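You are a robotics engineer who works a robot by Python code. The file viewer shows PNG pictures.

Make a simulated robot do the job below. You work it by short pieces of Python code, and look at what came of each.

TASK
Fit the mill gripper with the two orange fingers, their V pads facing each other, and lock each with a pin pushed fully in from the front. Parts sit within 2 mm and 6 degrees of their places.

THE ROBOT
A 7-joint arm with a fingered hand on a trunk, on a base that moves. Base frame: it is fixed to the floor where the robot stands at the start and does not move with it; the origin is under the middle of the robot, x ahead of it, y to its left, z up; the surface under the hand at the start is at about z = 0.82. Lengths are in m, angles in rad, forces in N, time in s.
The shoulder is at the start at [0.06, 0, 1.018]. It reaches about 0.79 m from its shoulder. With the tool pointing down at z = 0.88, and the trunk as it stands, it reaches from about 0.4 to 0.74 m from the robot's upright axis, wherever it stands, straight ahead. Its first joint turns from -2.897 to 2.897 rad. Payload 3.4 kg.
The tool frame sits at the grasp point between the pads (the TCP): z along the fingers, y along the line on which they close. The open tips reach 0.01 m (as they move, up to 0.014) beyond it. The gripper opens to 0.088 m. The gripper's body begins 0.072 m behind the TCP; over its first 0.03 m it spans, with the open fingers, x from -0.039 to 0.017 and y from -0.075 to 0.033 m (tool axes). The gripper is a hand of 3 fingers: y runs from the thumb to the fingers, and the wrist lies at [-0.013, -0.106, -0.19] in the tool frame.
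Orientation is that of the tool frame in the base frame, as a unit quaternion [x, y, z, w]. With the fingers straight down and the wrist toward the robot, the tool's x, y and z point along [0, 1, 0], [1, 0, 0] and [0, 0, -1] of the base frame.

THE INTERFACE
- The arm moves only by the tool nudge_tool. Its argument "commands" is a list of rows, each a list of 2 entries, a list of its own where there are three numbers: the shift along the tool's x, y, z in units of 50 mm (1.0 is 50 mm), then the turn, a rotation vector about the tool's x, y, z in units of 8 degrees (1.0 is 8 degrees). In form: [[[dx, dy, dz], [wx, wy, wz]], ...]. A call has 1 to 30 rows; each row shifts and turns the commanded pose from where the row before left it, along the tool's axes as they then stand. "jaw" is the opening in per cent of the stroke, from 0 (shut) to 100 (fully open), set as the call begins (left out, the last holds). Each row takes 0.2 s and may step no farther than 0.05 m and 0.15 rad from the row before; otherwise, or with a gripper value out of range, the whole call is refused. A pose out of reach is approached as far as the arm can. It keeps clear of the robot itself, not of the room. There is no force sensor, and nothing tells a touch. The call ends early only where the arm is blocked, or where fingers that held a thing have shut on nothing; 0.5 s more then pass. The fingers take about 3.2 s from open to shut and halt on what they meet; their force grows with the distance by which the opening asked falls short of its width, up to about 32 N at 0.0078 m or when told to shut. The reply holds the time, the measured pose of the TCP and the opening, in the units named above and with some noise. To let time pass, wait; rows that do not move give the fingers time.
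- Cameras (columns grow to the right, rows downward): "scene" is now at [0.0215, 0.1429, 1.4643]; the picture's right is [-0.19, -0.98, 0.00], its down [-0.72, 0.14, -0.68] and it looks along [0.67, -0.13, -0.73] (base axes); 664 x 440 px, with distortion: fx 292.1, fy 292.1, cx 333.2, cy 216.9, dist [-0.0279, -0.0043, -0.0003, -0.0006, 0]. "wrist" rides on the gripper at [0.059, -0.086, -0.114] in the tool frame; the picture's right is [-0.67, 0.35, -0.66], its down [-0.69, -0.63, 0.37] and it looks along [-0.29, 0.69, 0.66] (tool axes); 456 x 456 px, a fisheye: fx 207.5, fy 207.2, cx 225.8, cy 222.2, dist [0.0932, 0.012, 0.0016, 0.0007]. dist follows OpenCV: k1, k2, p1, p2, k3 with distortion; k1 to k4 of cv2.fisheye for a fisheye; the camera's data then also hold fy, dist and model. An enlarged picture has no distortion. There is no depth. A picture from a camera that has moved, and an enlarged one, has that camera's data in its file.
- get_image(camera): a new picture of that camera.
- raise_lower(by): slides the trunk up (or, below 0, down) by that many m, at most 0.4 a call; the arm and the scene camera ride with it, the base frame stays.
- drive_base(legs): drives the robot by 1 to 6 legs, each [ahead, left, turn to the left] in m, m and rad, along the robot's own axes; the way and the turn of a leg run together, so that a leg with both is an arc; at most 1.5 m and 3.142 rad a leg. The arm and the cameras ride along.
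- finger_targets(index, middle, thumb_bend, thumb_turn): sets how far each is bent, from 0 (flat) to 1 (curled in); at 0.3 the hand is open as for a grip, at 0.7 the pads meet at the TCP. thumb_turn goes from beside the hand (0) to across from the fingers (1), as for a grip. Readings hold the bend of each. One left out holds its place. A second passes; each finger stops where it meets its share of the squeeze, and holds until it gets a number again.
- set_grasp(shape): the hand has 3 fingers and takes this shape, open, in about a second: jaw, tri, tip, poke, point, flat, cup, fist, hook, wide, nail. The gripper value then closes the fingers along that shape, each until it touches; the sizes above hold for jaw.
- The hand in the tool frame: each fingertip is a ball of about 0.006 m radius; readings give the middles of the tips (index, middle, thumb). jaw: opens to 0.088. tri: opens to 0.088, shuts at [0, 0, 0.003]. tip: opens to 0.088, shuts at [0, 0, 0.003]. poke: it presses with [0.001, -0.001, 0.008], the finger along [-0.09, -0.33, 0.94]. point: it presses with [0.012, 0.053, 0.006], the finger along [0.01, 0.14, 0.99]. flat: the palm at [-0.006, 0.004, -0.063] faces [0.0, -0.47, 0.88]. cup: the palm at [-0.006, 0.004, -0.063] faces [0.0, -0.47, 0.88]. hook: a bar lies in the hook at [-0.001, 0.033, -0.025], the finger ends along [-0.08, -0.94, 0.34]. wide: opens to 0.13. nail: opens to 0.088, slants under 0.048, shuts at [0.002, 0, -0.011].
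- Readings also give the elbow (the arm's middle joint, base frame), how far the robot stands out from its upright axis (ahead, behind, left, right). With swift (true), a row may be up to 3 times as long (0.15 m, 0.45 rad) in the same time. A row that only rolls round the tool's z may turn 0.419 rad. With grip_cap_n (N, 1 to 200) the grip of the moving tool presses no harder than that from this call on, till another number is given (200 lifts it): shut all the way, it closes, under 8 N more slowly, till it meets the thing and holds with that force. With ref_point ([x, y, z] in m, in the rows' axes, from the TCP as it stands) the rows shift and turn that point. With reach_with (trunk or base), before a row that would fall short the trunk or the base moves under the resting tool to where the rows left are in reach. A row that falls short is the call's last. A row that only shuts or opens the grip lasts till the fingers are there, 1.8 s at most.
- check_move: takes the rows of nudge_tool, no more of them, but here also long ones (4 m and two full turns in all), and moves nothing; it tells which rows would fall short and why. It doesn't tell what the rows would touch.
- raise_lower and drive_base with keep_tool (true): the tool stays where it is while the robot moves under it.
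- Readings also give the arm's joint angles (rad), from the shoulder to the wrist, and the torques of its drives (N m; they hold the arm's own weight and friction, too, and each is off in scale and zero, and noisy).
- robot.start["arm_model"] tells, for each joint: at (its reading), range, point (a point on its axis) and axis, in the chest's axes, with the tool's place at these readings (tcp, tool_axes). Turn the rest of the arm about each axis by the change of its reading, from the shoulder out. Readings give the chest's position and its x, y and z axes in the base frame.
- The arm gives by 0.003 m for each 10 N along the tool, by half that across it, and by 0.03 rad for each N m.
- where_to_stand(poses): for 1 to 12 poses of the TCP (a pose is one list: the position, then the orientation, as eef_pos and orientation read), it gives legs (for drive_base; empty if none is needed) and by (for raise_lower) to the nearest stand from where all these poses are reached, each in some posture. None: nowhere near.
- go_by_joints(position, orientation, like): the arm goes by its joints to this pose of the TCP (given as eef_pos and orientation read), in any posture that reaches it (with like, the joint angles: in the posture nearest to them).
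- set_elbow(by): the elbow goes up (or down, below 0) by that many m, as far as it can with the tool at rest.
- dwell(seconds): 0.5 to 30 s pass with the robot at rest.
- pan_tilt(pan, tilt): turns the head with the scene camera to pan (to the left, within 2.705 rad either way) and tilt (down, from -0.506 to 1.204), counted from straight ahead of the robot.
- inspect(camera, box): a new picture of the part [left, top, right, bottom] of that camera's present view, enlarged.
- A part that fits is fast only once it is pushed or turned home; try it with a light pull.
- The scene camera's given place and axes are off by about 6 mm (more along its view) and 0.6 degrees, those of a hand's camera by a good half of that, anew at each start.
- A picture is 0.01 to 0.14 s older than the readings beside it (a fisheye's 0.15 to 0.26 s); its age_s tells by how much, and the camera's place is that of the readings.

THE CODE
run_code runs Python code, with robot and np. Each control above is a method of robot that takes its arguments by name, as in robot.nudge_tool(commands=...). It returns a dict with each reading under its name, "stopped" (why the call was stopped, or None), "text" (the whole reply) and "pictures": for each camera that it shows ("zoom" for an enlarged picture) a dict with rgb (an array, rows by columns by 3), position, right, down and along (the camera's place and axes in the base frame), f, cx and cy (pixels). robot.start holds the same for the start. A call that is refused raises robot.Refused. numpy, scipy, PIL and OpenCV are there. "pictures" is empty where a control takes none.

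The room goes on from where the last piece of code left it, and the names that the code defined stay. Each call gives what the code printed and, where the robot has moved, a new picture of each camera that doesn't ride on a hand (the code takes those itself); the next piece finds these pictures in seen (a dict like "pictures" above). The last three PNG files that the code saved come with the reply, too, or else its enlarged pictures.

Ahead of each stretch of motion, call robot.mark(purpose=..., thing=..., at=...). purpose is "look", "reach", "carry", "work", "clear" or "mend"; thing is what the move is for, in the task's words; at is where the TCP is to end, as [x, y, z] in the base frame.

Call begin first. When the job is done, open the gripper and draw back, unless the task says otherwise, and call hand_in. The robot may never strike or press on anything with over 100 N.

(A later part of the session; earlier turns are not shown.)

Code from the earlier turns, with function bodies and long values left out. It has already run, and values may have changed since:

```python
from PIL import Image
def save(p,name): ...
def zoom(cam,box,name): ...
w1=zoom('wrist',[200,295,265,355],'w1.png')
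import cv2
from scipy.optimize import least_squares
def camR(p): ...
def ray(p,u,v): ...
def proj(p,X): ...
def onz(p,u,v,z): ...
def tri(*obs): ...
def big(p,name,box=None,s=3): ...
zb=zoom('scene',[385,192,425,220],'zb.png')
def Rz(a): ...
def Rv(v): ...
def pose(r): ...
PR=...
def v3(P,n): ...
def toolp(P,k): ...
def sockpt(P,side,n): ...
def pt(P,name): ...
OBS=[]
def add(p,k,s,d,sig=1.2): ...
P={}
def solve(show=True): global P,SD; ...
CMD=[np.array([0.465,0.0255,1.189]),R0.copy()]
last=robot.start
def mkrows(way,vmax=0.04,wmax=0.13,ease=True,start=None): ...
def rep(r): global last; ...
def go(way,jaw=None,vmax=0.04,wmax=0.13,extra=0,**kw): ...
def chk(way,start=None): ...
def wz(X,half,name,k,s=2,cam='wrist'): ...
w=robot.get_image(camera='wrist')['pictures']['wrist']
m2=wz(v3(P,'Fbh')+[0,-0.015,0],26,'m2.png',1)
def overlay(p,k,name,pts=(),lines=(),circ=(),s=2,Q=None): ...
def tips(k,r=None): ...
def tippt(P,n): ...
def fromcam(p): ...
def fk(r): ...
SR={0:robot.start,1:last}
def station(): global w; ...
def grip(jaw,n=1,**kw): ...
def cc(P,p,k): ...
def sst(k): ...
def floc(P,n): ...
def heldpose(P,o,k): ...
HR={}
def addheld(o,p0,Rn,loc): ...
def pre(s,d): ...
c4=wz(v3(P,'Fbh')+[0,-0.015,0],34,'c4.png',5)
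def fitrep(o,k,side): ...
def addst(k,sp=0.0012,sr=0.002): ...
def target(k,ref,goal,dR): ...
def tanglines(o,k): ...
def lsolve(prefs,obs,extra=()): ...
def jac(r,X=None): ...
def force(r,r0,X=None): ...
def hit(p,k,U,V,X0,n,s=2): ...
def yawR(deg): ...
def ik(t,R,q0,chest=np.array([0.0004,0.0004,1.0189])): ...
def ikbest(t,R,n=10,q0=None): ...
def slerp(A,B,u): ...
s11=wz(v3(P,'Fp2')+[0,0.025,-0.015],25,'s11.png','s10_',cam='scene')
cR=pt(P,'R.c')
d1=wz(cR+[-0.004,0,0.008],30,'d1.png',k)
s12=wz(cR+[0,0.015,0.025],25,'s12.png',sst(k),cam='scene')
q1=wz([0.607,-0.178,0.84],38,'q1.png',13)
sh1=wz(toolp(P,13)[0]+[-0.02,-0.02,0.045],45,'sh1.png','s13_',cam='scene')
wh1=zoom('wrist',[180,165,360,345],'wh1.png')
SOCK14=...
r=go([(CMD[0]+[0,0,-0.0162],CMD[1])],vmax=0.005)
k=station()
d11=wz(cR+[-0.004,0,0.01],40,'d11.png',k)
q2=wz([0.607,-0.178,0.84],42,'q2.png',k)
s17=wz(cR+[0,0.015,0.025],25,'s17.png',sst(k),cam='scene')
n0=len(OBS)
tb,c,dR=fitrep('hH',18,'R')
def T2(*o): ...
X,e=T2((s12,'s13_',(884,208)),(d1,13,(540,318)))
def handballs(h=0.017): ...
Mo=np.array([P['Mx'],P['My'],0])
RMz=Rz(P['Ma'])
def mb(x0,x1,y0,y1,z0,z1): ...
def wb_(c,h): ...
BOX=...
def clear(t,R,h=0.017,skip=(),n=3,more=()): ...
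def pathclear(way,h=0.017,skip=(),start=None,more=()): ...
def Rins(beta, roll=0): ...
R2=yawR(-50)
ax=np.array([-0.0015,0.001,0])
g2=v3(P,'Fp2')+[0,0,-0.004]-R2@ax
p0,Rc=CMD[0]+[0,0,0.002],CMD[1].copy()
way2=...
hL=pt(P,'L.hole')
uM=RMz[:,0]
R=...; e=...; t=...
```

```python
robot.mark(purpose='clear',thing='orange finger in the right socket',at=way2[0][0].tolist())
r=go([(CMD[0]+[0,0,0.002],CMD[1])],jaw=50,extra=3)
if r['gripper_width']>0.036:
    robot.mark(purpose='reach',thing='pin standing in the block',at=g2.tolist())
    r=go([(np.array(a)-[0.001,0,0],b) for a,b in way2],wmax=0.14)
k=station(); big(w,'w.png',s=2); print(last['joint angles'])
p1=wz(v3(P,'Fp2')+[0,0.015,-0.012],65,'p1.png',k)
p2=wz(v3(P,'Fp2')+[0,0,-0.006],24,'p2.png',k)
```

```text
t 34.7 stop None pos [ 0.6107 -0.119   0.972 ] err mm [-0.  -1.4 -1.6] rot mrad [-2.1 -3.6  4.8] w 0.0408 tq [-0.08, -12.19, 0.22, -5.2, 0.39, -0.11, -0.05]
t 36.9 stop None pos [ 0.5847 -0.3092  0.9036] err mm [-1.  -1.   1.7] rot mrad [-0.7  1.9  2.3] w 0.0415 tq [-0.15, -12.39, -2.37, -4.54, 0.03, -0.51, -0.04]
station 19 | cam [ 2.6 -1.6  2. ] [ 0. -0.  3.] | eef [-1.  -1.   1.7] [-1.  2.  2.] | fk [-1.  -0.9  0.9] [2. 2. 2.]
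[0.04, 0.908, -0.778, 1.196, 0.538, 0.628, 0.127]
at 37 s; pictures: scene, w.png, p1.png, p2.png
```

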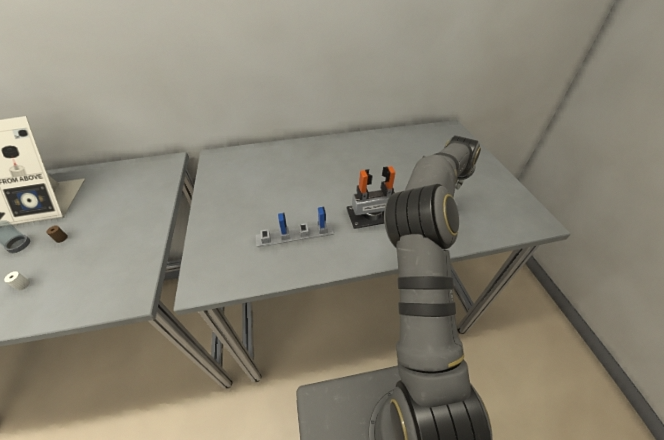

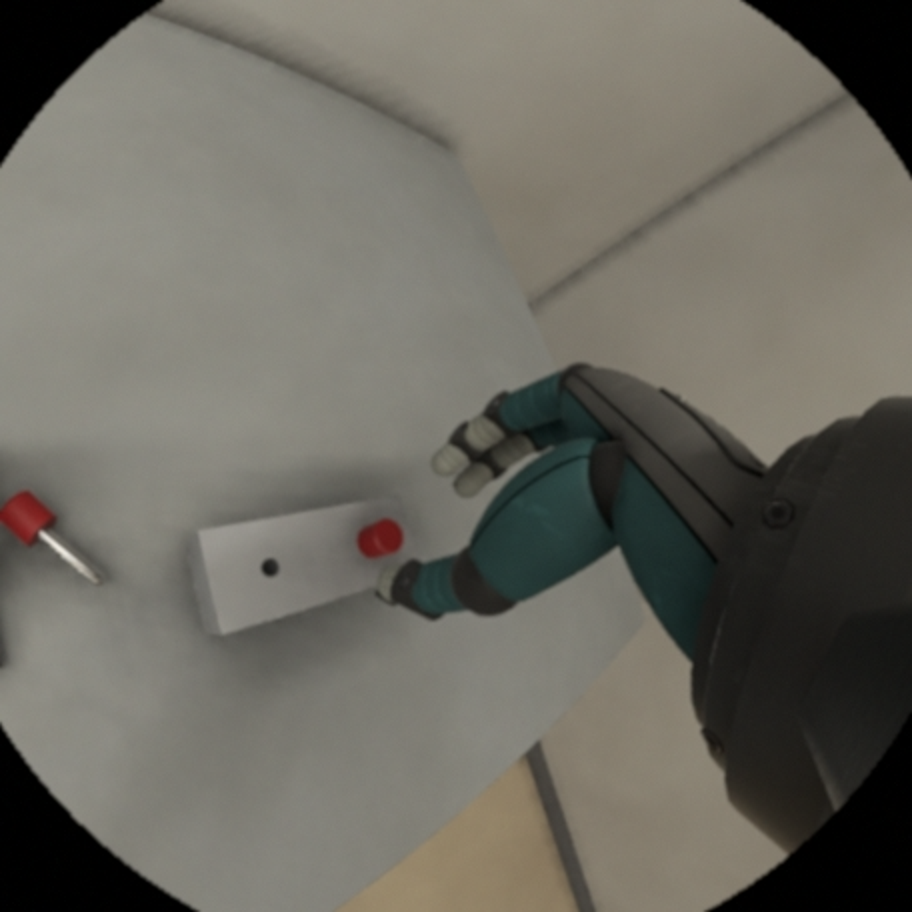

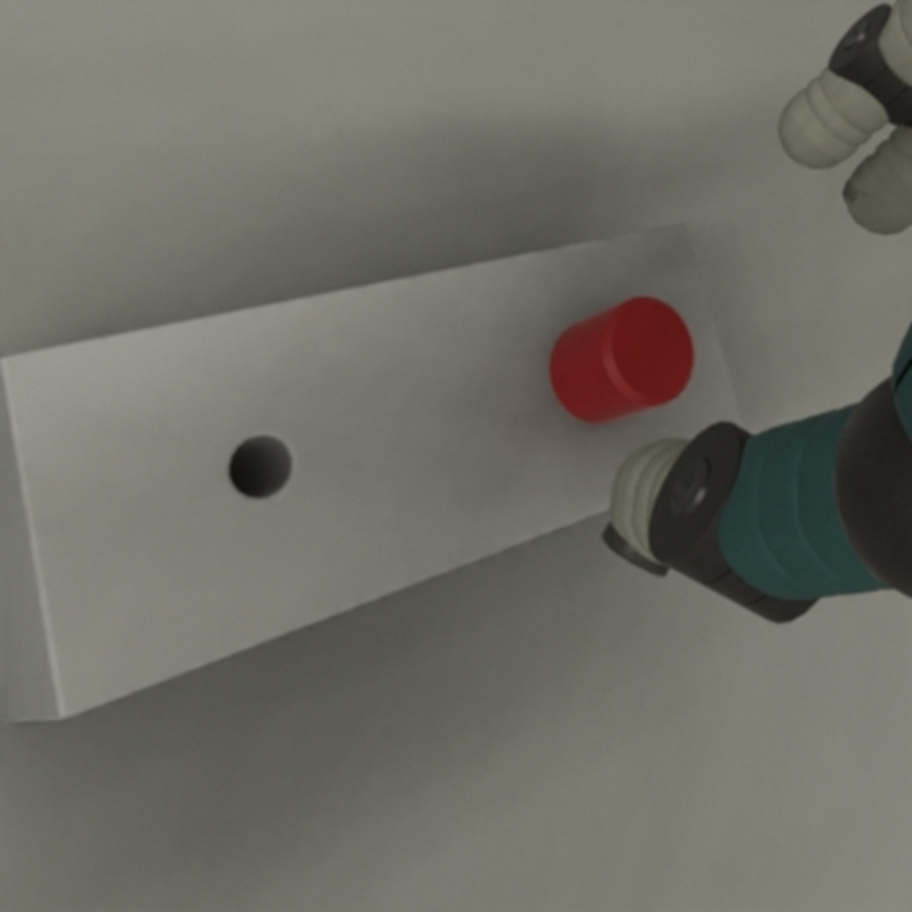

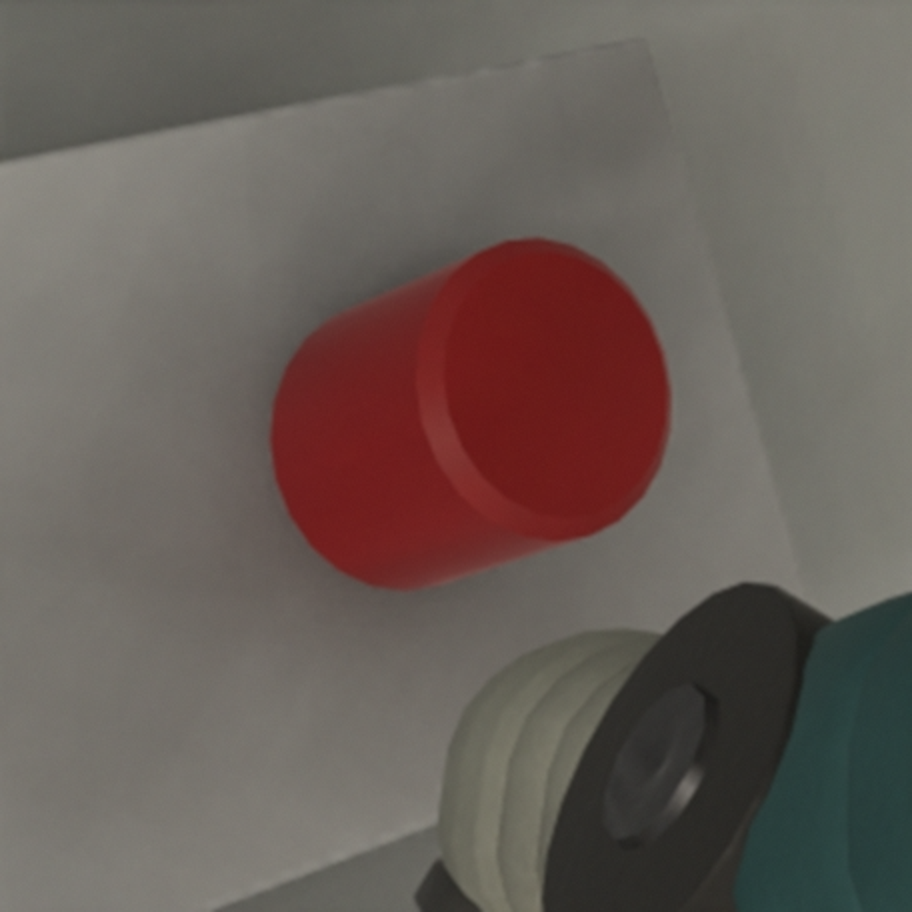

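```python
n0=len(OBS)
add(p1,19,2,{'F.bh':(260,466),'F.bc':(62,717),'F.bd':(2,358)}); add(p2,19,2,{'F.p2':(556,381)})
lsolve(['k19','Fbh','Fbc','Fbd','Fp2'],[o for o in OBS if o[2] in('F.bh','F.bc','F.bd','F.p2')])
def redcontour(p,keep=None,s=2,step=6):
    im=np.array(Image.fromarray(p['rgb']).resize((p['rgb'].shape[1]*s,p['rgb'].shape[0]*s),Image.BICUBIC)).astype(float)
    im=cv2.GaussianBlur(im,(0,0),1.0)
    red=im[...,0]-im[...,1]; m=(red>28)&(im[...,1]-im[...,2]<0.16*red+4)
    cs,_=cv2.findContours(m.astype(np.uint8),cv2.RETR_EXTERNAL,cv2.CHAIN_APPROX_NONE)
    c_=max(cs,key=cv2.contourArea)[::step,0].astype(float)
    if keep: c_=np.array([x for x in c_ if keep(*x)])
    return (c_+.5)/s-.5
def circ3(X,u,r,n=48):
    a=np.cross(u,[0.31,0.57,0.76]);a/=np.linalg.norm(a);b=np.cross(u,a);t=np.linspace(0,2*np.pi,n+1)
    return X+r*(np.outer(np.cos(t),a)+np.outer(np.sin(t),b))
PIN=dict(r=0.008,L=0.016,c=0.001,rs=0.003,Ls=0.031,ct=0.002,rt=0.0015)
def headpts(N,u,D=PIN): return np.vstack([circ3(N,u,D['r']),circ3(N-u*(D['L']-D['c']),u,D['r']),circ3(N-u*D['L'],u,D['r']-D['c'])])
def shaftpts(N,u,D=PIN): return np.vstack([circ3(N,u,D['rs']),circ3(N+u*(D['Ls']-D['ct']),u,D['rs']),circ3(N+u*D['Ls'],u,D['rt'])])
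DIRS=np.c_[np.cos(np.linspace(0,2*np.pi,1440,endpoint=False)),np.sin(np.linspace(0,2*np.pi,1440,endpoint=False))]
def sdist(c_,X3,uv):
    h=(proj(c_,X3)@DIRS.T).max(0); return (uv@DIRS.T-h).max(1)
views=[(cc(P,p,k),redcontour(p)) for p,k in ((p2,19),(s11,'s10_'),(c4,5),(m2,1),(w1,0))]
def f(x):
    D=dict(PIN,r=x[3],L=x[4],c=x[5]); u=np.array([0,0,-1.]); X=headpts(x[:3],u,D)
    return np.concatenate([sdist(c_,X,uv+(x[6+2*i:8+2*i] if i else 0)) for i,(c_,uv) in enumerate(views)]+[x[6:]*1.0])
s=least_squares(f,np.r_[v3(P,'Fp2')-[0,0,0.016],0.008,0.016,0.001,np.zeros(10)],x_scale=np.r_[[1e-3]*6,[1]*10],loss='soft_l1')
print(s.x,np.std(s.fun)); N2=s.x[:3].copy(); PIN.update(r=s.x[3],L=s.x[4],c=s.x[5])
t,R=toolp(P,19); print(t,R.T@(N2-t))
q3=wz([0.607,-0.184,0.828],40,'q3.png',19)
```

```text
rms 0.49 []
Fbh0=0.5846(0.2) Fbh1=-0.2599(0.3) Fbh2=0.8553(0.3) Fbc0=0.5643(0.2) Fbc1=-0.2362(0.3) Fbc2=0.8548(0.3) Fbd0=0.6035(0.2) Fbd1=-0.2348(0.3) Fbd2=0.8550(0.3) Fp20=0.5860(0.2) Fp21=-0.3097(0.4) Fp22=0.8709(0.3) k19p0=-0.0021(0.2) k19r0=0.0002(2.0) k19p1=0.0034(0.3) k19r1=0.0004(2.0) k19p2=0.0016(0.7) k19r2=0.0010(1.9)
[ 0.5859 -0.3101  0.8542  0.0079  0.0164  0.0013  0.      0.     -0.7167  3.6171 -0.9705  0.2327 -2.6568 -0.7372 -1.462   0.7107] 0.3943737579622712
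[ 0.5861 -0.3064  0.9055] [-0.0025  0.0028  0.0513]
Traceback (most recent call last):
  File "code46", line 29, in <module>
    q3=wz([0.607,-0.184,0.828],40,'q3.png',19)
  File "code7", line 37, in wz
    p=robot.inspect(camera=cam,box=[int(round(u-half)),int(round(v-hv)),int(round(u+half)),int(round(v+hv))])['pictures']['zoom']
      ~~~~~~~~~~~~~^^^^^^^^^^^^^^^^^^^^^^^^^^^^^^^^^^^^^^^^^^^^^^^^^^^^^^^^^^^^^^^^^^^^^^^^^^^^^^^^^^^^^^^^^^
Refused: -10 is not a number from 0 to 456
at 37 s; pictures: none, as the robot has not moved
```

```python
def wz(X,half,name,k,s=2,cam='wrist'):
    full=robot.get_image(camera=cam)['pictures'][cam]; H,W=full['rgb'].shape[:2]
    u,v=proj(cc(P,full,k),np.array(X,float))[0]
    hv=half if cam=='wrist' else half*2/3
    u=np.clip(u,half,W-half); v=np.clip(v,hv,H-hv)
    p=robot.inspect(camera=cam,box=[int(round(u-half)),int(round(v-hv)),int(round(u+half)),int(round(v+hv))])['pictures']['zoom']
    if name: big(p,name,s=s)
    return p
q3=wz([0.607,-0.184,0.828],32,None,19)
ax=np.array([-0.0012,0.001,0])
g2=np.array([N2[0],N2[1],0.8668])-R2@ax
tg=target(19,t,g2,R2@R.T); print(tg[0]-CMD[0])
r=go([(tg[0]+[0,0,0.0008],tg[1])],vmax=0.016,jaw=32,extra=1)
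k=station(); print(last['fingertips'])
p3=wz(N2+[0,0.018,0.004],75,'p3.png',k)
p4=wz(N2+[0,0,0.008],36,'p4.png',k)
```

```text
[ 0.0001 -0.0022 -0.0387]
t 37.9 stop None pos [ 0.5856 -0.311   0.8655] err mm [-0.2 -0.6  1.6] rot mrad [-1.   4.  -2.3] w 0.0284 tq [0.41, -10.25, -1.3, -3.16, 0.02, 0.03, -0.13]
station 20 | cam [ 1.9 -1.3  2.4] [-1.  2. -1.] | eef [-0.2 -0.6  1.6] [-1.  4. -2.] | fk [-0.3 -1.2  2.2] [-1.  1. -3.]
[[0.0049, 0.0196, 0.003], [-0.0098, 0.0195, 0.0035], [0.0002, -0.0198, 0.0022]]
at 38 s; pictures: scene, p3.png, p4.png
```

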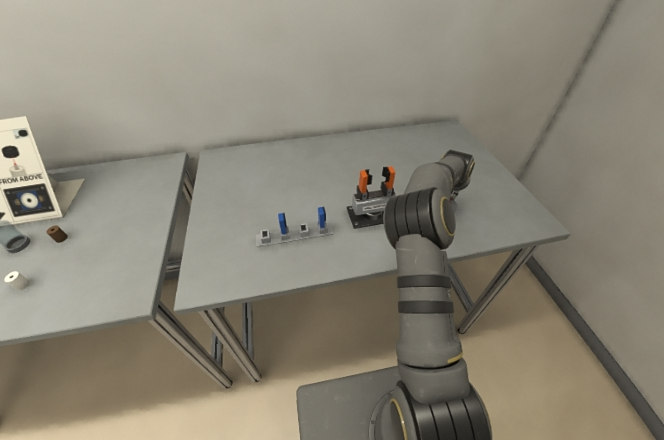

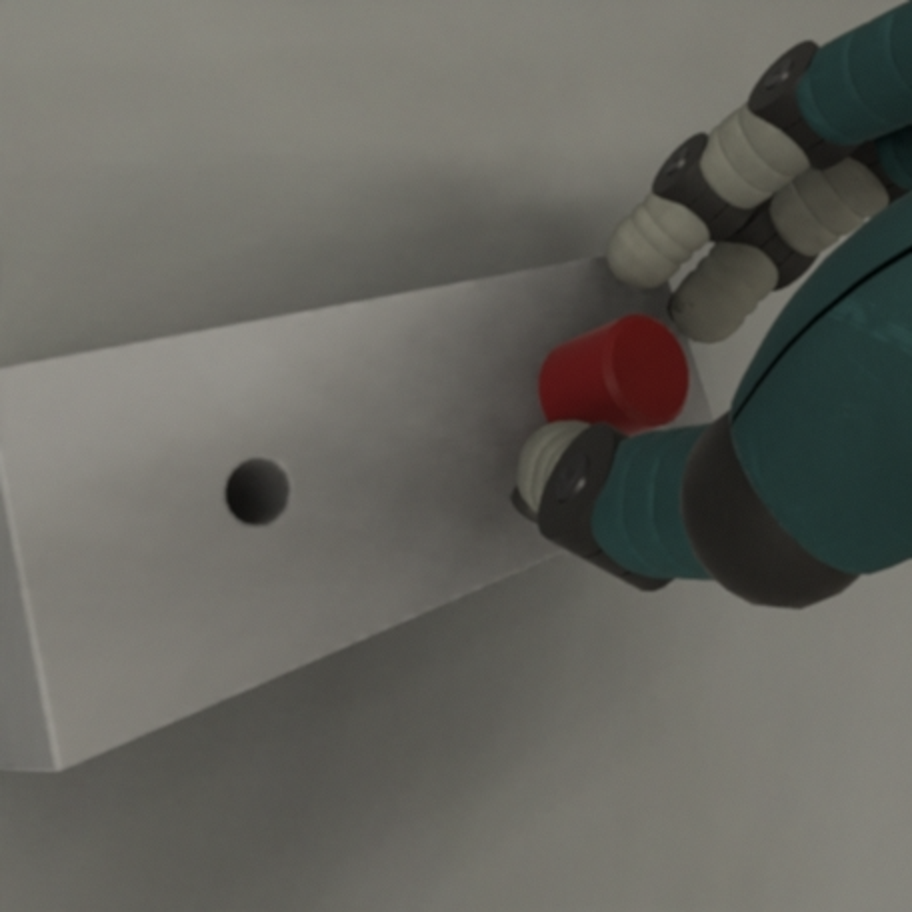

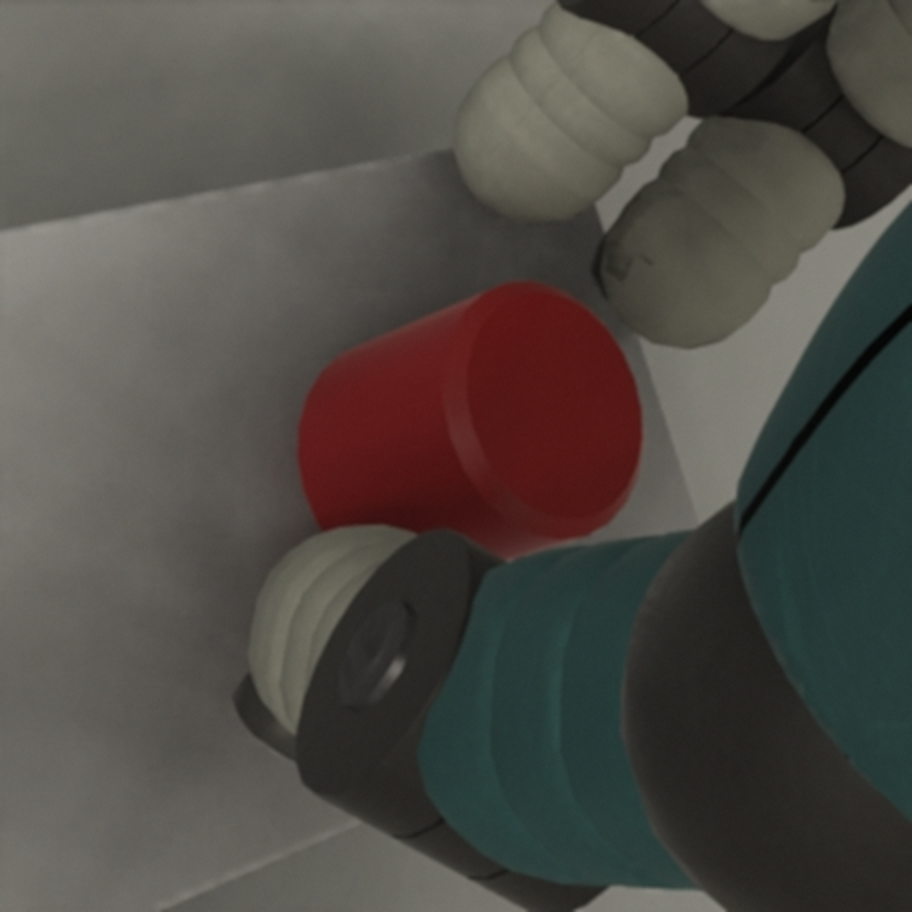

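```python
n0=len(OBS)
add(p3,20,2,{'F.bh':(257,491),'F.bc':(57,769)}); add(p4,20,2,{'F.p2':(555,401)})
uv=redcontour(p4,lambda x,y: not(y>518 and x<520))
lsolve(['k20'],OBS[n0:],[lambda Q: sdist(cc(Q,p4,20),headpts(N2,np.array([0,0,-1.])),uv)/2])
t,R=toolp(P,20); print(t,R.T@(N2-t), force(last,SR[19]))
```

```text
rms 0.24 []
k20p0=0.0000(0.0) k20r0=0.0006(2.0) k20p1=0.0023(0.2) k20r1=-0.0006(1.9) k20p2=0.0017(0.2) k20r2=-0.0007(1.7)
[ 0.5877 -0.3094  0.868 ] [-0.0019 -0.0005  0.0137] [ 0.5021 -0.0428  4.2601]
at 38 s; pictures: none, as the robot has not moved
```

```python
r=go([(CMD[0]+R@[-0.0005,-0.0012,-0.0018],CMD[1])],jaw=0,extra=5,grip_cap_n=14); print(r['fingertips'],r['bend'],force(last,SR[19]))
k=station()
p5=wz(N2+[0,0.018,0.004],75,'p5.png',k)
p6=wz(N2+[0,0,0.008],36,'p6.png',k)
```

```text
t 39.7 stop None pos [ 0.5856 -0.3105  0.8651] err mm [ 1.  -0.7 -0.6] rot mrad [-0.3  2.2 -2.3] w 0.0111 tq [-0.05, -12.38, -2.37, -3.73, -0.07, -0.2, -0.07]
[[0.0054, 0.0084, 0.003], [-0.0102, 0.009, 0.0034], [0.0005, -0.0118, 0.0023]] [0.68, 0.67, 0.64, 1.0] [ 1.6627 -0.6883  0.0422]
station 21 | cam [ 3.3 -0.5  0.4] [-1.  1. -1.] | eef [ 1.  -0.7 -0.6] [-0.  2. -2.] | fk [ 0.4 -0.5  0.3] [-1.  1. -2.]
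at 40 s; pictures: scene, p5.png, p6.png
```

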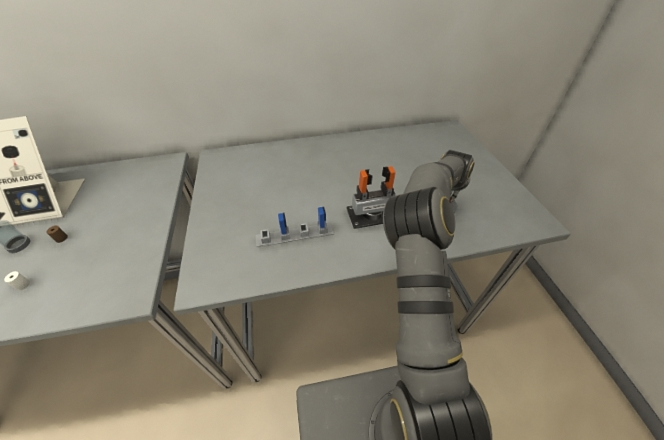

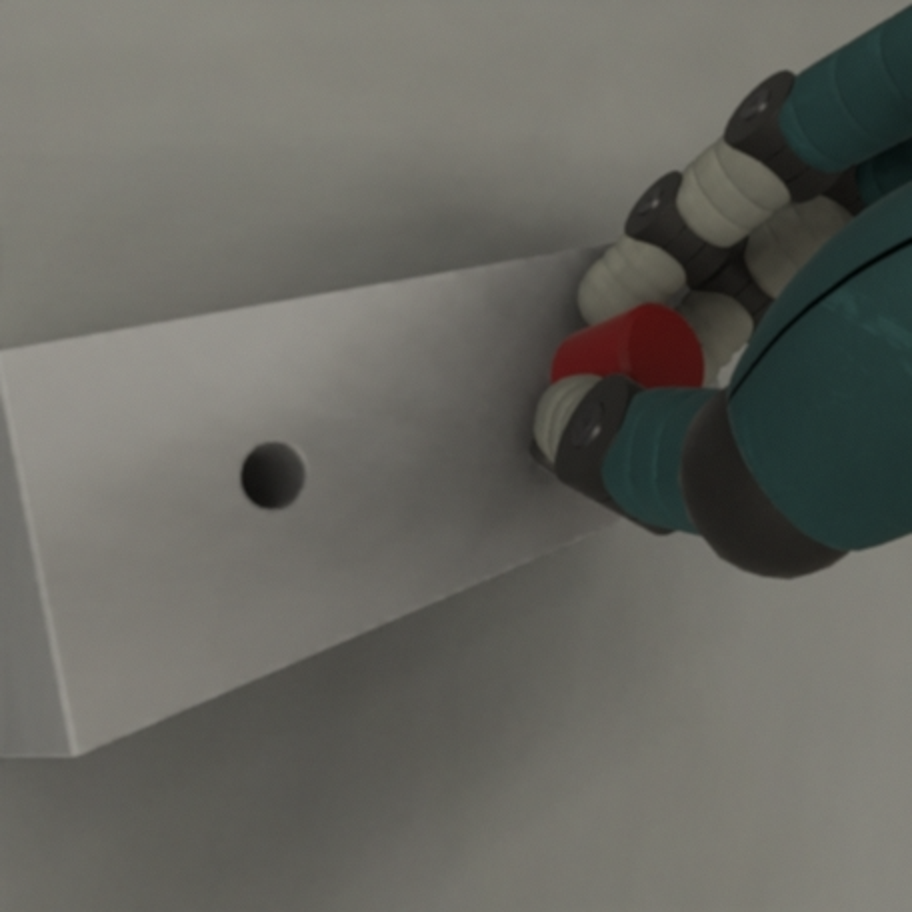

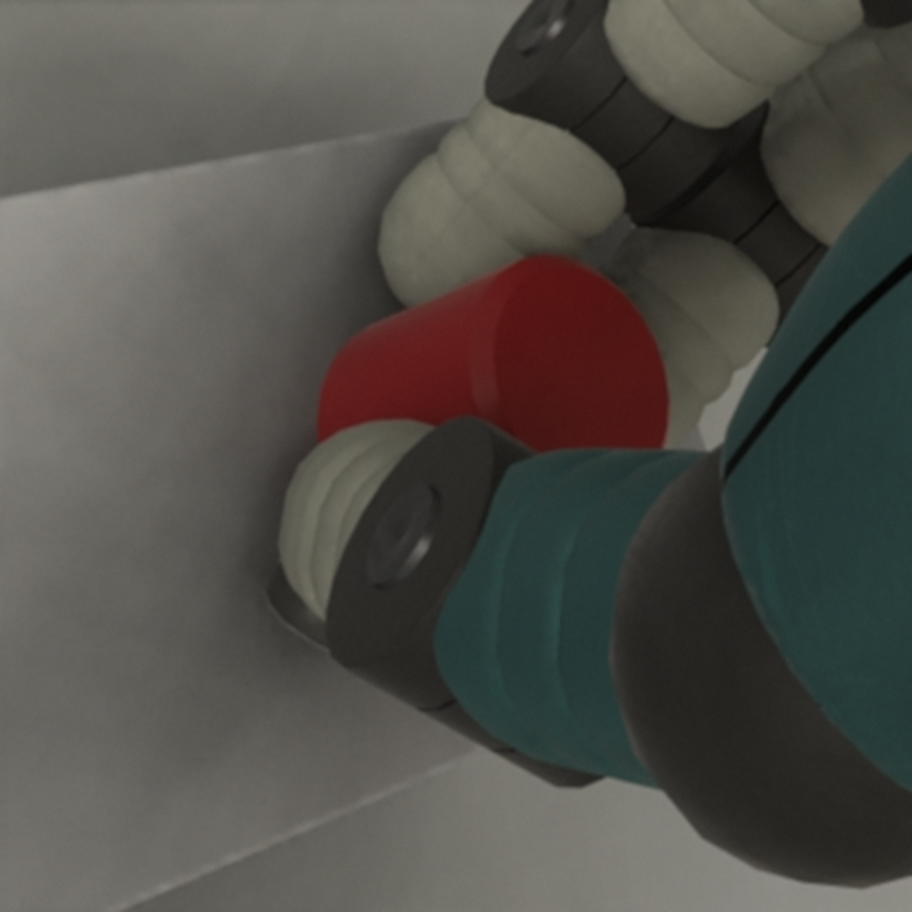

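```python
n0=len(OBS)
add(p5,21,2,{'F.bh':(273,475),'F.bc':(75,756)})
uv=redcontour(p6,lambda x,y: y<412 or (x>655 and y<440))
lsolve(['k21'],OBS[n0:],[lambda Q: sdist(cc(Q,p6,21),headpts(N2,np.array([0,0,-1.])),uv)/3])
t,R=toolp(P,21); nl=R.T@(N2-t); print(t,nl)
Ri=Rins(90); tI=hL-uM*(0.031+0.02)-Ri@nl-[0.001,0,0]
p0,Rc=CMD[0].copy(),CMD[1].copy()
rows1,e=mkrows([(p0+[0,0,0.036],Rc)],0.012,ease=False)
wy=[(p0+[-0.003,0.005,0.058],Rc),([0.545,-0.2,0.94],slerp(Rc,Ri,0.5)),(tI+[-0.012,-0.012,0.002],slerp(Rc,Ri,0.97)),(tI,Ri)]
rows2,e2_=mkrows(wy,0.035,0.14,start=e)
pinballs=[('pin',nl+[0,0,s],0.004) for s in (0.01,0.02,0.03)]
pathclear(wy,0.012,start=e,more=pinballs)
ck=robot.check_move(commands=rows1+rows2)['text']; print(ck)
if ck.startswith('every'):
    robot.mark(purpose='carry',thing='pin to the front hole of the left socket',at=(hL-Ri@nl).tolist())
    r=robot.nudge_tool(commands=rows1+rows2); CMD[0],CMD[1]=e2_; rep(r); print(r['fingertips'],r['joint angles'],r['elbow'])
    k=station(); big(w,'w.png',s=2)
    i1=wz(hL-uM*0.025,45,'i1.png',k)
    s20=wz(hL-uM*0.02+[0,-0.02,0],25,'s20.png',sst(k),cam='scene')
```

```text
rms 0.18 []
k21p0=-0.0007(0.1) k21r0=-0.0001(2.0) k21p1=0.0022(0.2) k21r1=0.0002(2.0) k21p2=-0.0017(0.2) k21r2=0.0008(1.7)
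[ 0.5872 -0.3081  0.8644] [-0.0023  0.0007  0.0102]
   [(2.3, 'block', 'pin'), (37.6, 'table', 'pin'), (59.0, 'fR', 'cam')]
   [(24.3, 'block', 'pin'), (49.4, 'body', 'pin'), (52.4, 'fit', 'pin')]
   [(18.4, 'body', 'pin'), (22.2, 'sR', 'pin'), (28.9, 'fR', 'pin')]
   [(18.0, 'sL', 'pin'), (19.4, 'body', 'pin'), (22.9, 'fL', 'pin')]
every row is in reach
fingertips at the last pose, as now bent (base frame): [[0.533, -0.06, 0.925], [0.533, -0.06, 0.91], [0.532, -0.039, 0.921]]
t 43.8 stop None pos [ 0.5291 -0.0484  0.9191] err mm [-0.3  1.7 -1.3] rot mrad [-1.5  2.8 -2.5] w 0.0099 tq [-0.3, -8.95, 3.48, -2.18, -0.43, -0.61, -0.05]
[[0.0054, 0.0084, 0.003], [-0.0095, 0.0094, 0.0037], [-0.0004, -0.0121, 0.0016]] [0.539, 0.836, 0.696, 2.288, 0.522, -1.709, 1.07] [0.2522, -0.088, 1.1739]
station 22 | cam [-1.9 -0.7  0.8] [-1.  3. -2.] | eef [-0.3  1.7 -1.3] [-1.  3. -2.] | fk [-0.5  0.4 -0.7] [-0.  4. -3.]
at 44 s; pictures: scene, w.png, i1.png, s20.png
```

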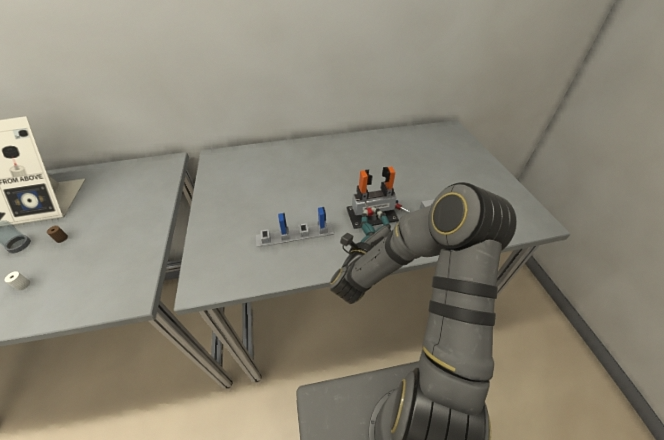

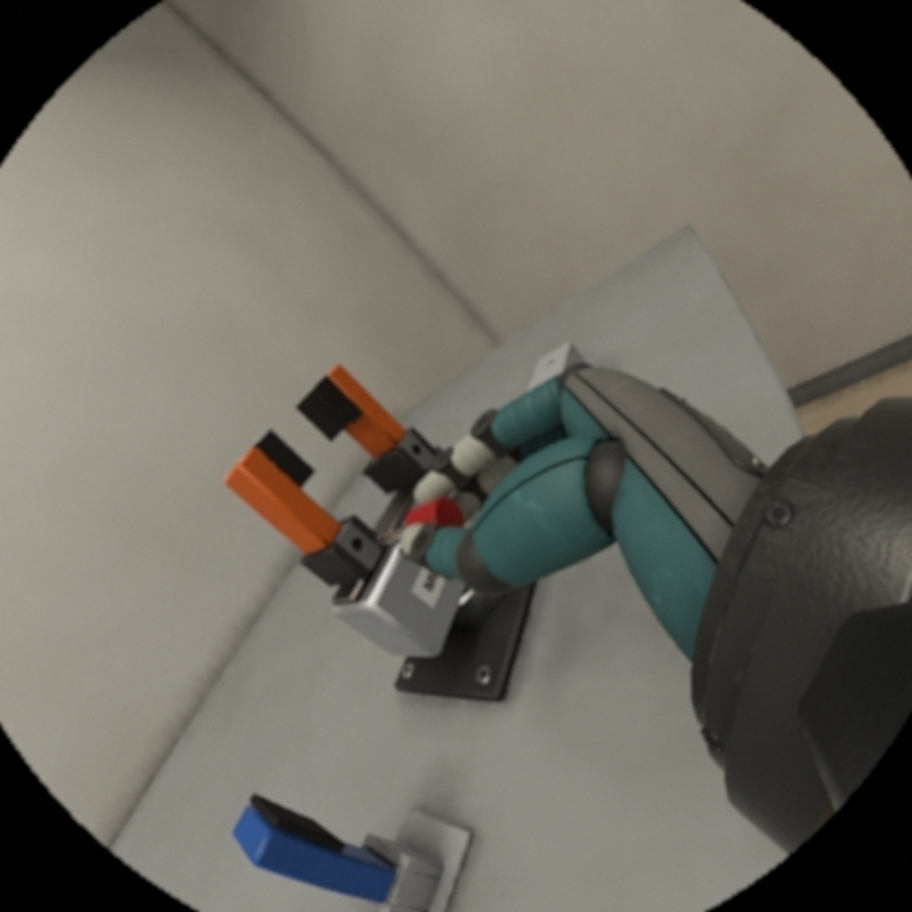

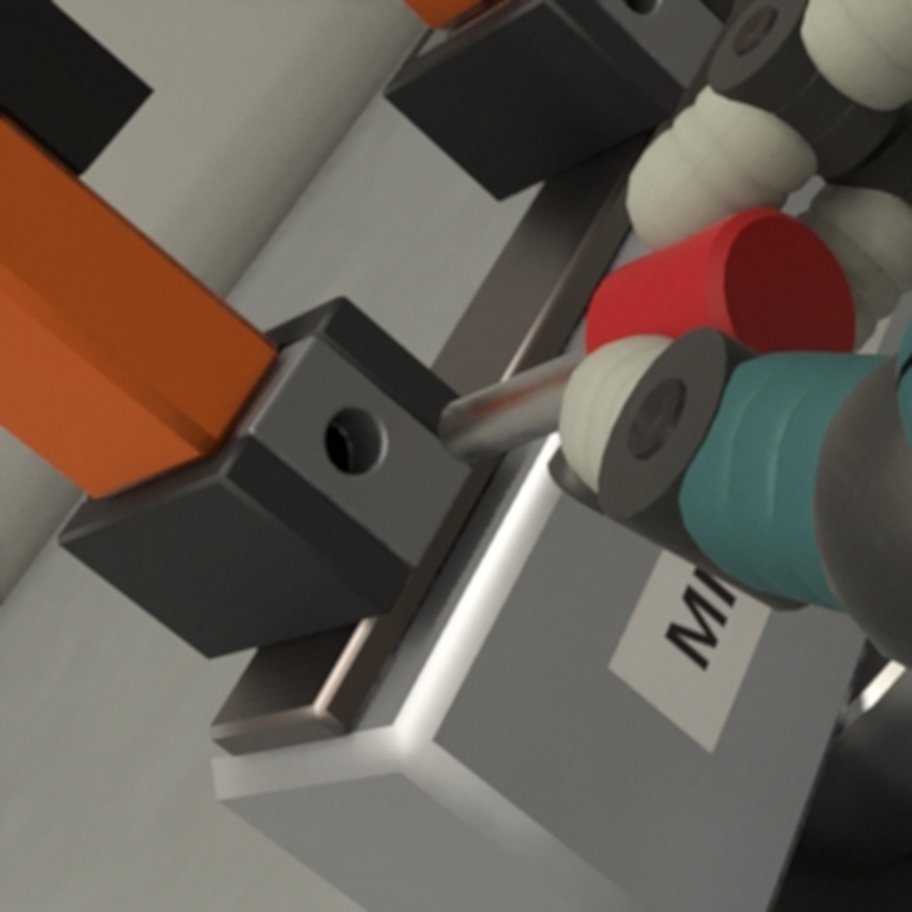

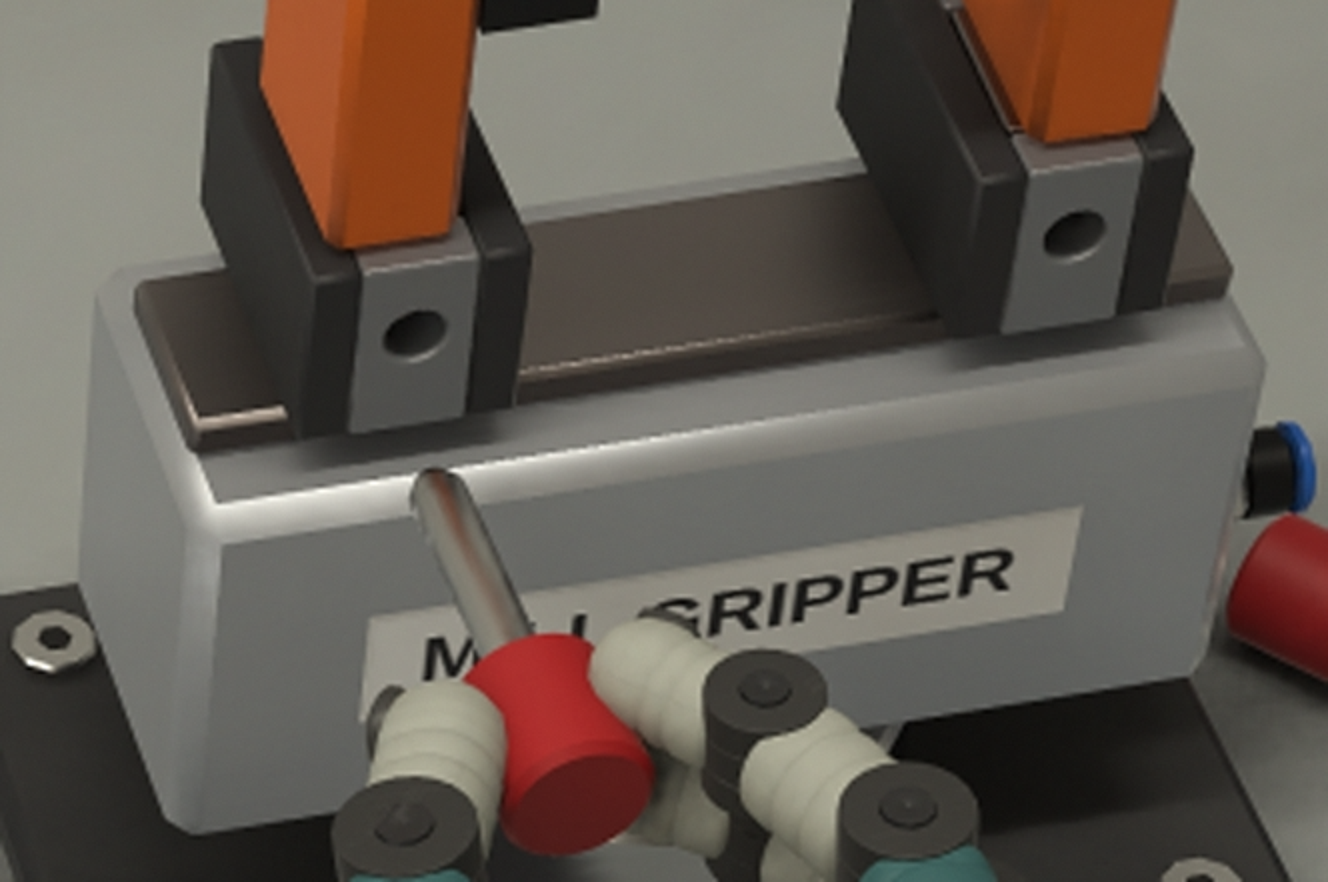

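```python
i2=wz(hL-uM*0.017,26,'i2.png',22)
i3=wz(pt(P,'R.hole'),22,'i3.png',22)
big(q3,'q3.png',s=2)
```

```text
at 44 s; pictures: i2.png, i3.png, q3.png
```

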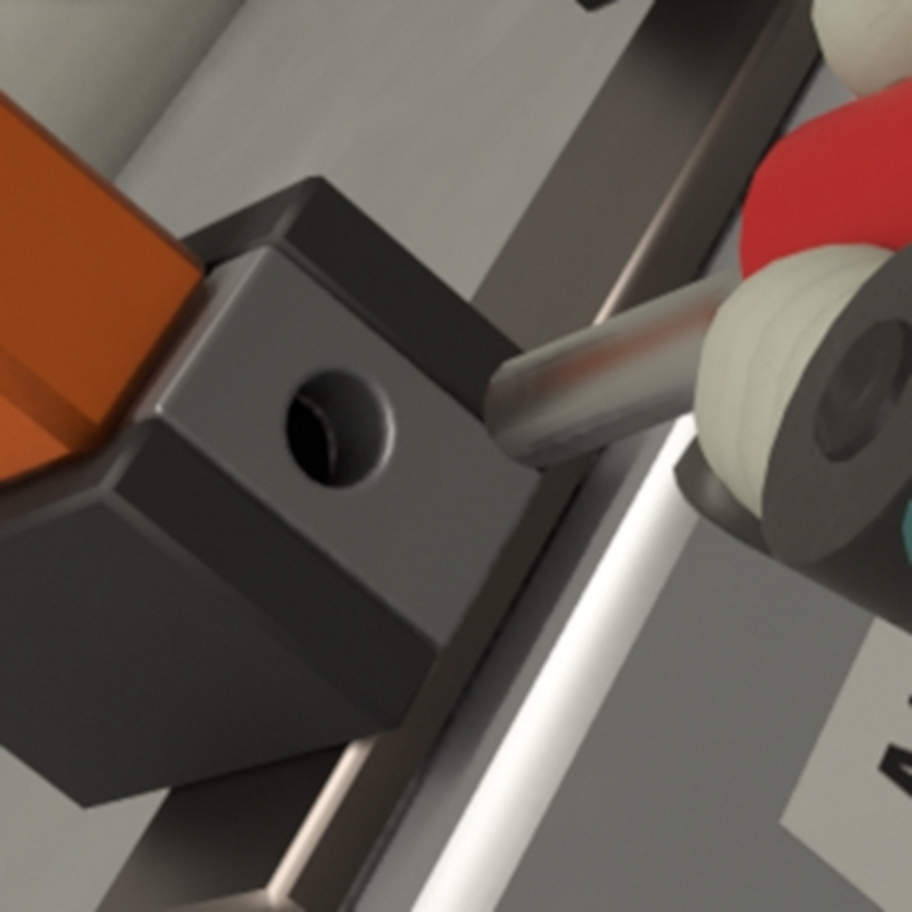

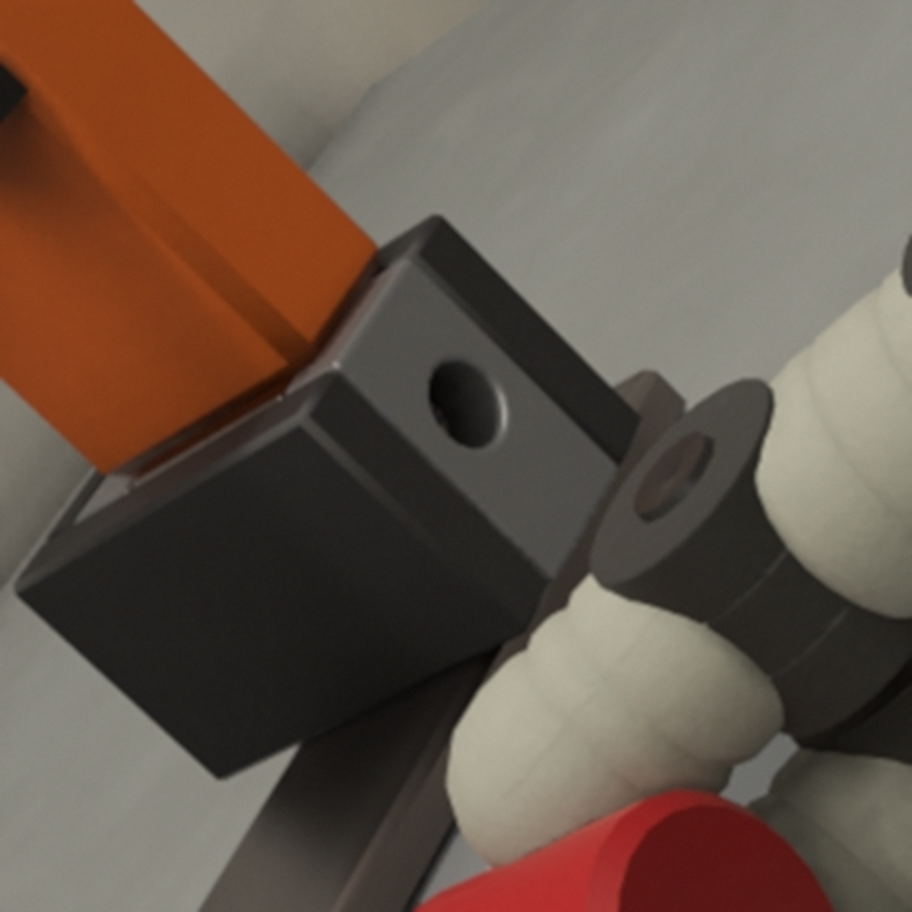

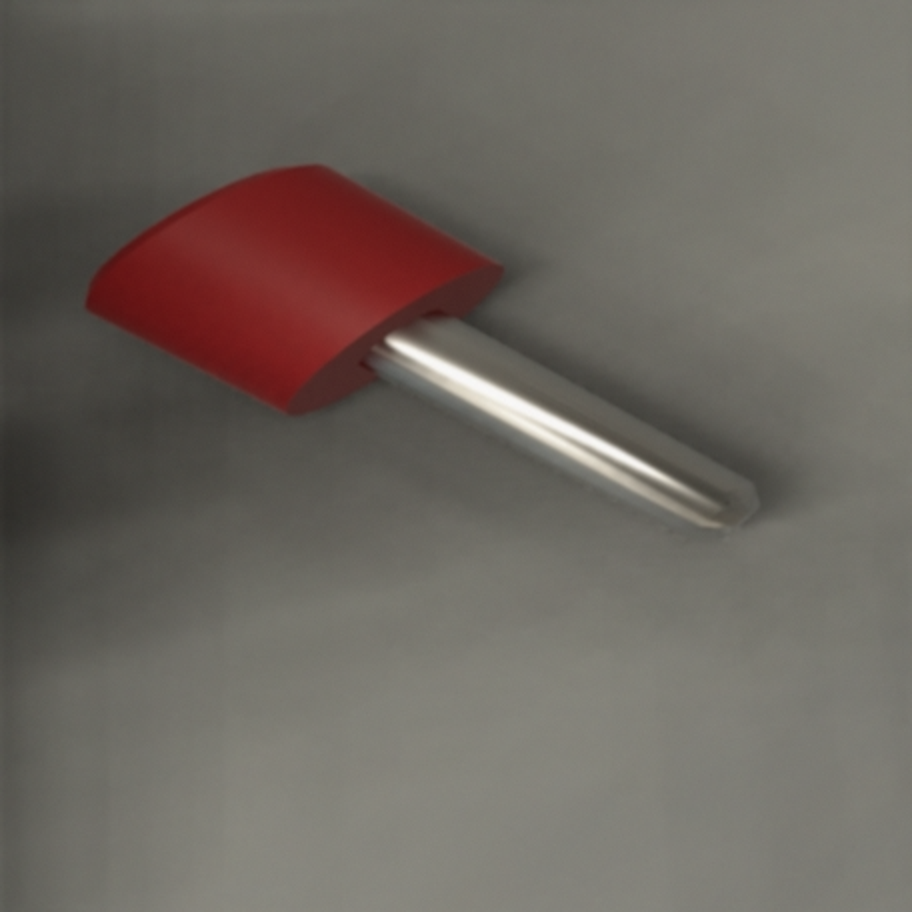

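```python
PIN.update(r=0.0079,L=0.0162,c=0.0012,rt=0.0016)
U0={}
def addpin(o,nl,ul,sp=0.003):
    U0[o]=np.array(ul,float)
    for i in range(3): PR[o+'n%d'%i]=(nl[i],sp); PR[o+'u%d'%i]=(0,0.15); P[o+'n%d'%i]=nl[i]; P[o+'u%d'%i]=0
def pinloc(Q,o):
    u=U0[o]+v3(Q,o+'u'); return v3(Q,o+'n'),u/np.linalg.norm(u)
def pinpose(Q,o,k):
    t,R=toolp(Q,k); n,u=pinloc(Q,o); return t+R@n,R@u
def px(l): return (np.array(l,float)+.5)/2-.5
def headres(p,kk,o,k,uv,w=2.5): return lambda Q: sdist(cc(Q,p,kk),headpts(*pinpose(Q,o,k)),uv)/w
def shaftres(p,kk,o,k,l,w=0.8): return lambda Q: sdist(cc(Q,p,kk),shaftpts(*pinpose(Q,o,k)),px(l))/w
def pinrep(o,k,side):
    N,u=pinpose(P,o,k); tip=N+u*PIN['Ls']; h=pt(P,side+'.hole'); a=np.cross(u,uM)
    print('tip-hole mm',np.round(RMz.T@(tip-h)*1e3,2),'neck-hole',np.round(RMz.T@(N-h)*1e3,2),'turn needed deg',np.degrees(a),'in hand',*pinloc(P,o))
    return tip,h,Rv(a/np.linalg.norm(a)*np.arcsin(np.linalg.norm(a)))
def pinover(p,kk,N,u,name,side=None):
    c_=cc(P,p,kk); L=[]
    for X in (headpts(N,u),shaftpts(N,u)):
        i=cv2.convexHull(proj(c_,X).astype(np.float32),returnPoints=False)[:,0]; L.append(X[np.r_[i,i[0]]])
    if side: L.append(circ3(pt(P,side+'.hole'),uM,0.0034))
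    overlay(p,kk,name,lines=L)
n0=len(OBS); addst(22,0.002,0.003)
add(i2,22,2,pre('L.',{'hole':(341,428),'ftl':(158,413),'ftr':(268,247),'fbl':(438,648),'fbr':(541,477)}))
add(i3,22,2,pre('R.',{'hole':(468,403),'ftl':(336,367),'ftr':(409,257),'fbl':(549,580),'fbr':(618,467)}))
SOCK20={'L.hole':(415,334),'L.ftl':(361,274),'L.ftr':(478,257),'L.fbl':(349,433),'L.fbr':(465,416),'R.hole':(1074,236),'R.ftl':(1028,174),'R.ftr':(1141,158),'R.fbl':(1002,333),'R.fbr':(1115,316)}
add(s20,'s22_',2,SOCK20)
addpin('pa',nl,[0,0,1],0.0015)
ex=[headres(i1,22,'pa',22,redcontour(i1,lambda x,y:y<322 or (x>848 and y<345))),
    shaftres(i2,22,'pa',22,[(520,355),(600,323),(700,280),(545,467),(620,439),(688,413),(486,412),(493,378),(505,450)]),
    headres(s20,'s22_','pa',22,redcontour(s20,lambda x,y:(y<672 and x<586) or y>822 or (x>625 and y>730))),
    shaftres(s20,'s22_','pa',22,[(414,510),(450,590),(476,648),(462,485),(495,557),(528,628),(432,468),(414,485),(448,470)])]
lsolve(['k22','s22_','pan','pau'],OBS[n0:],ex)
tip,h,dR=pinrep('pa',22,'L')
pinover(i2,22,*pinpose(P,'pa',22),'o1.png','L'); pinover(s20,'s22_',*pinpose(P,'pa',22),'o2.png','L')
```

```text
rms 0.67 []
k22p0=0.0035(0.3) k22r0=0.0011(1.5) k22p1=0.0026(0.2) k22r1=0.0029(2.8) k22p2=-0.0020(0.2) k22r2=-0.0080(1.9) s22_r0=-0.0005(0.6) s22_r1=0.0002(0.3) s22_r2=0.0003(0.6) pan0=-0.0017(0.2) pau0=-0.0005(2.6) pan1=-0.0007(0.2) pau1=-0.0319(5.7) pan2=0.0089(0.3) pau2=-0.0010(144.9)
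tip-hole mm [-20.53   3.87  -0.94] neck-hole [-51.53   3.2   -0.76] turn needed deg [ 0.009  -0.3382 -1.2328] in hand [-0.0017 -0.0007  0.0089] [-0.0005 -0.0319  0.9995]
at 44 s; pictures: o1.png, o2.png
```

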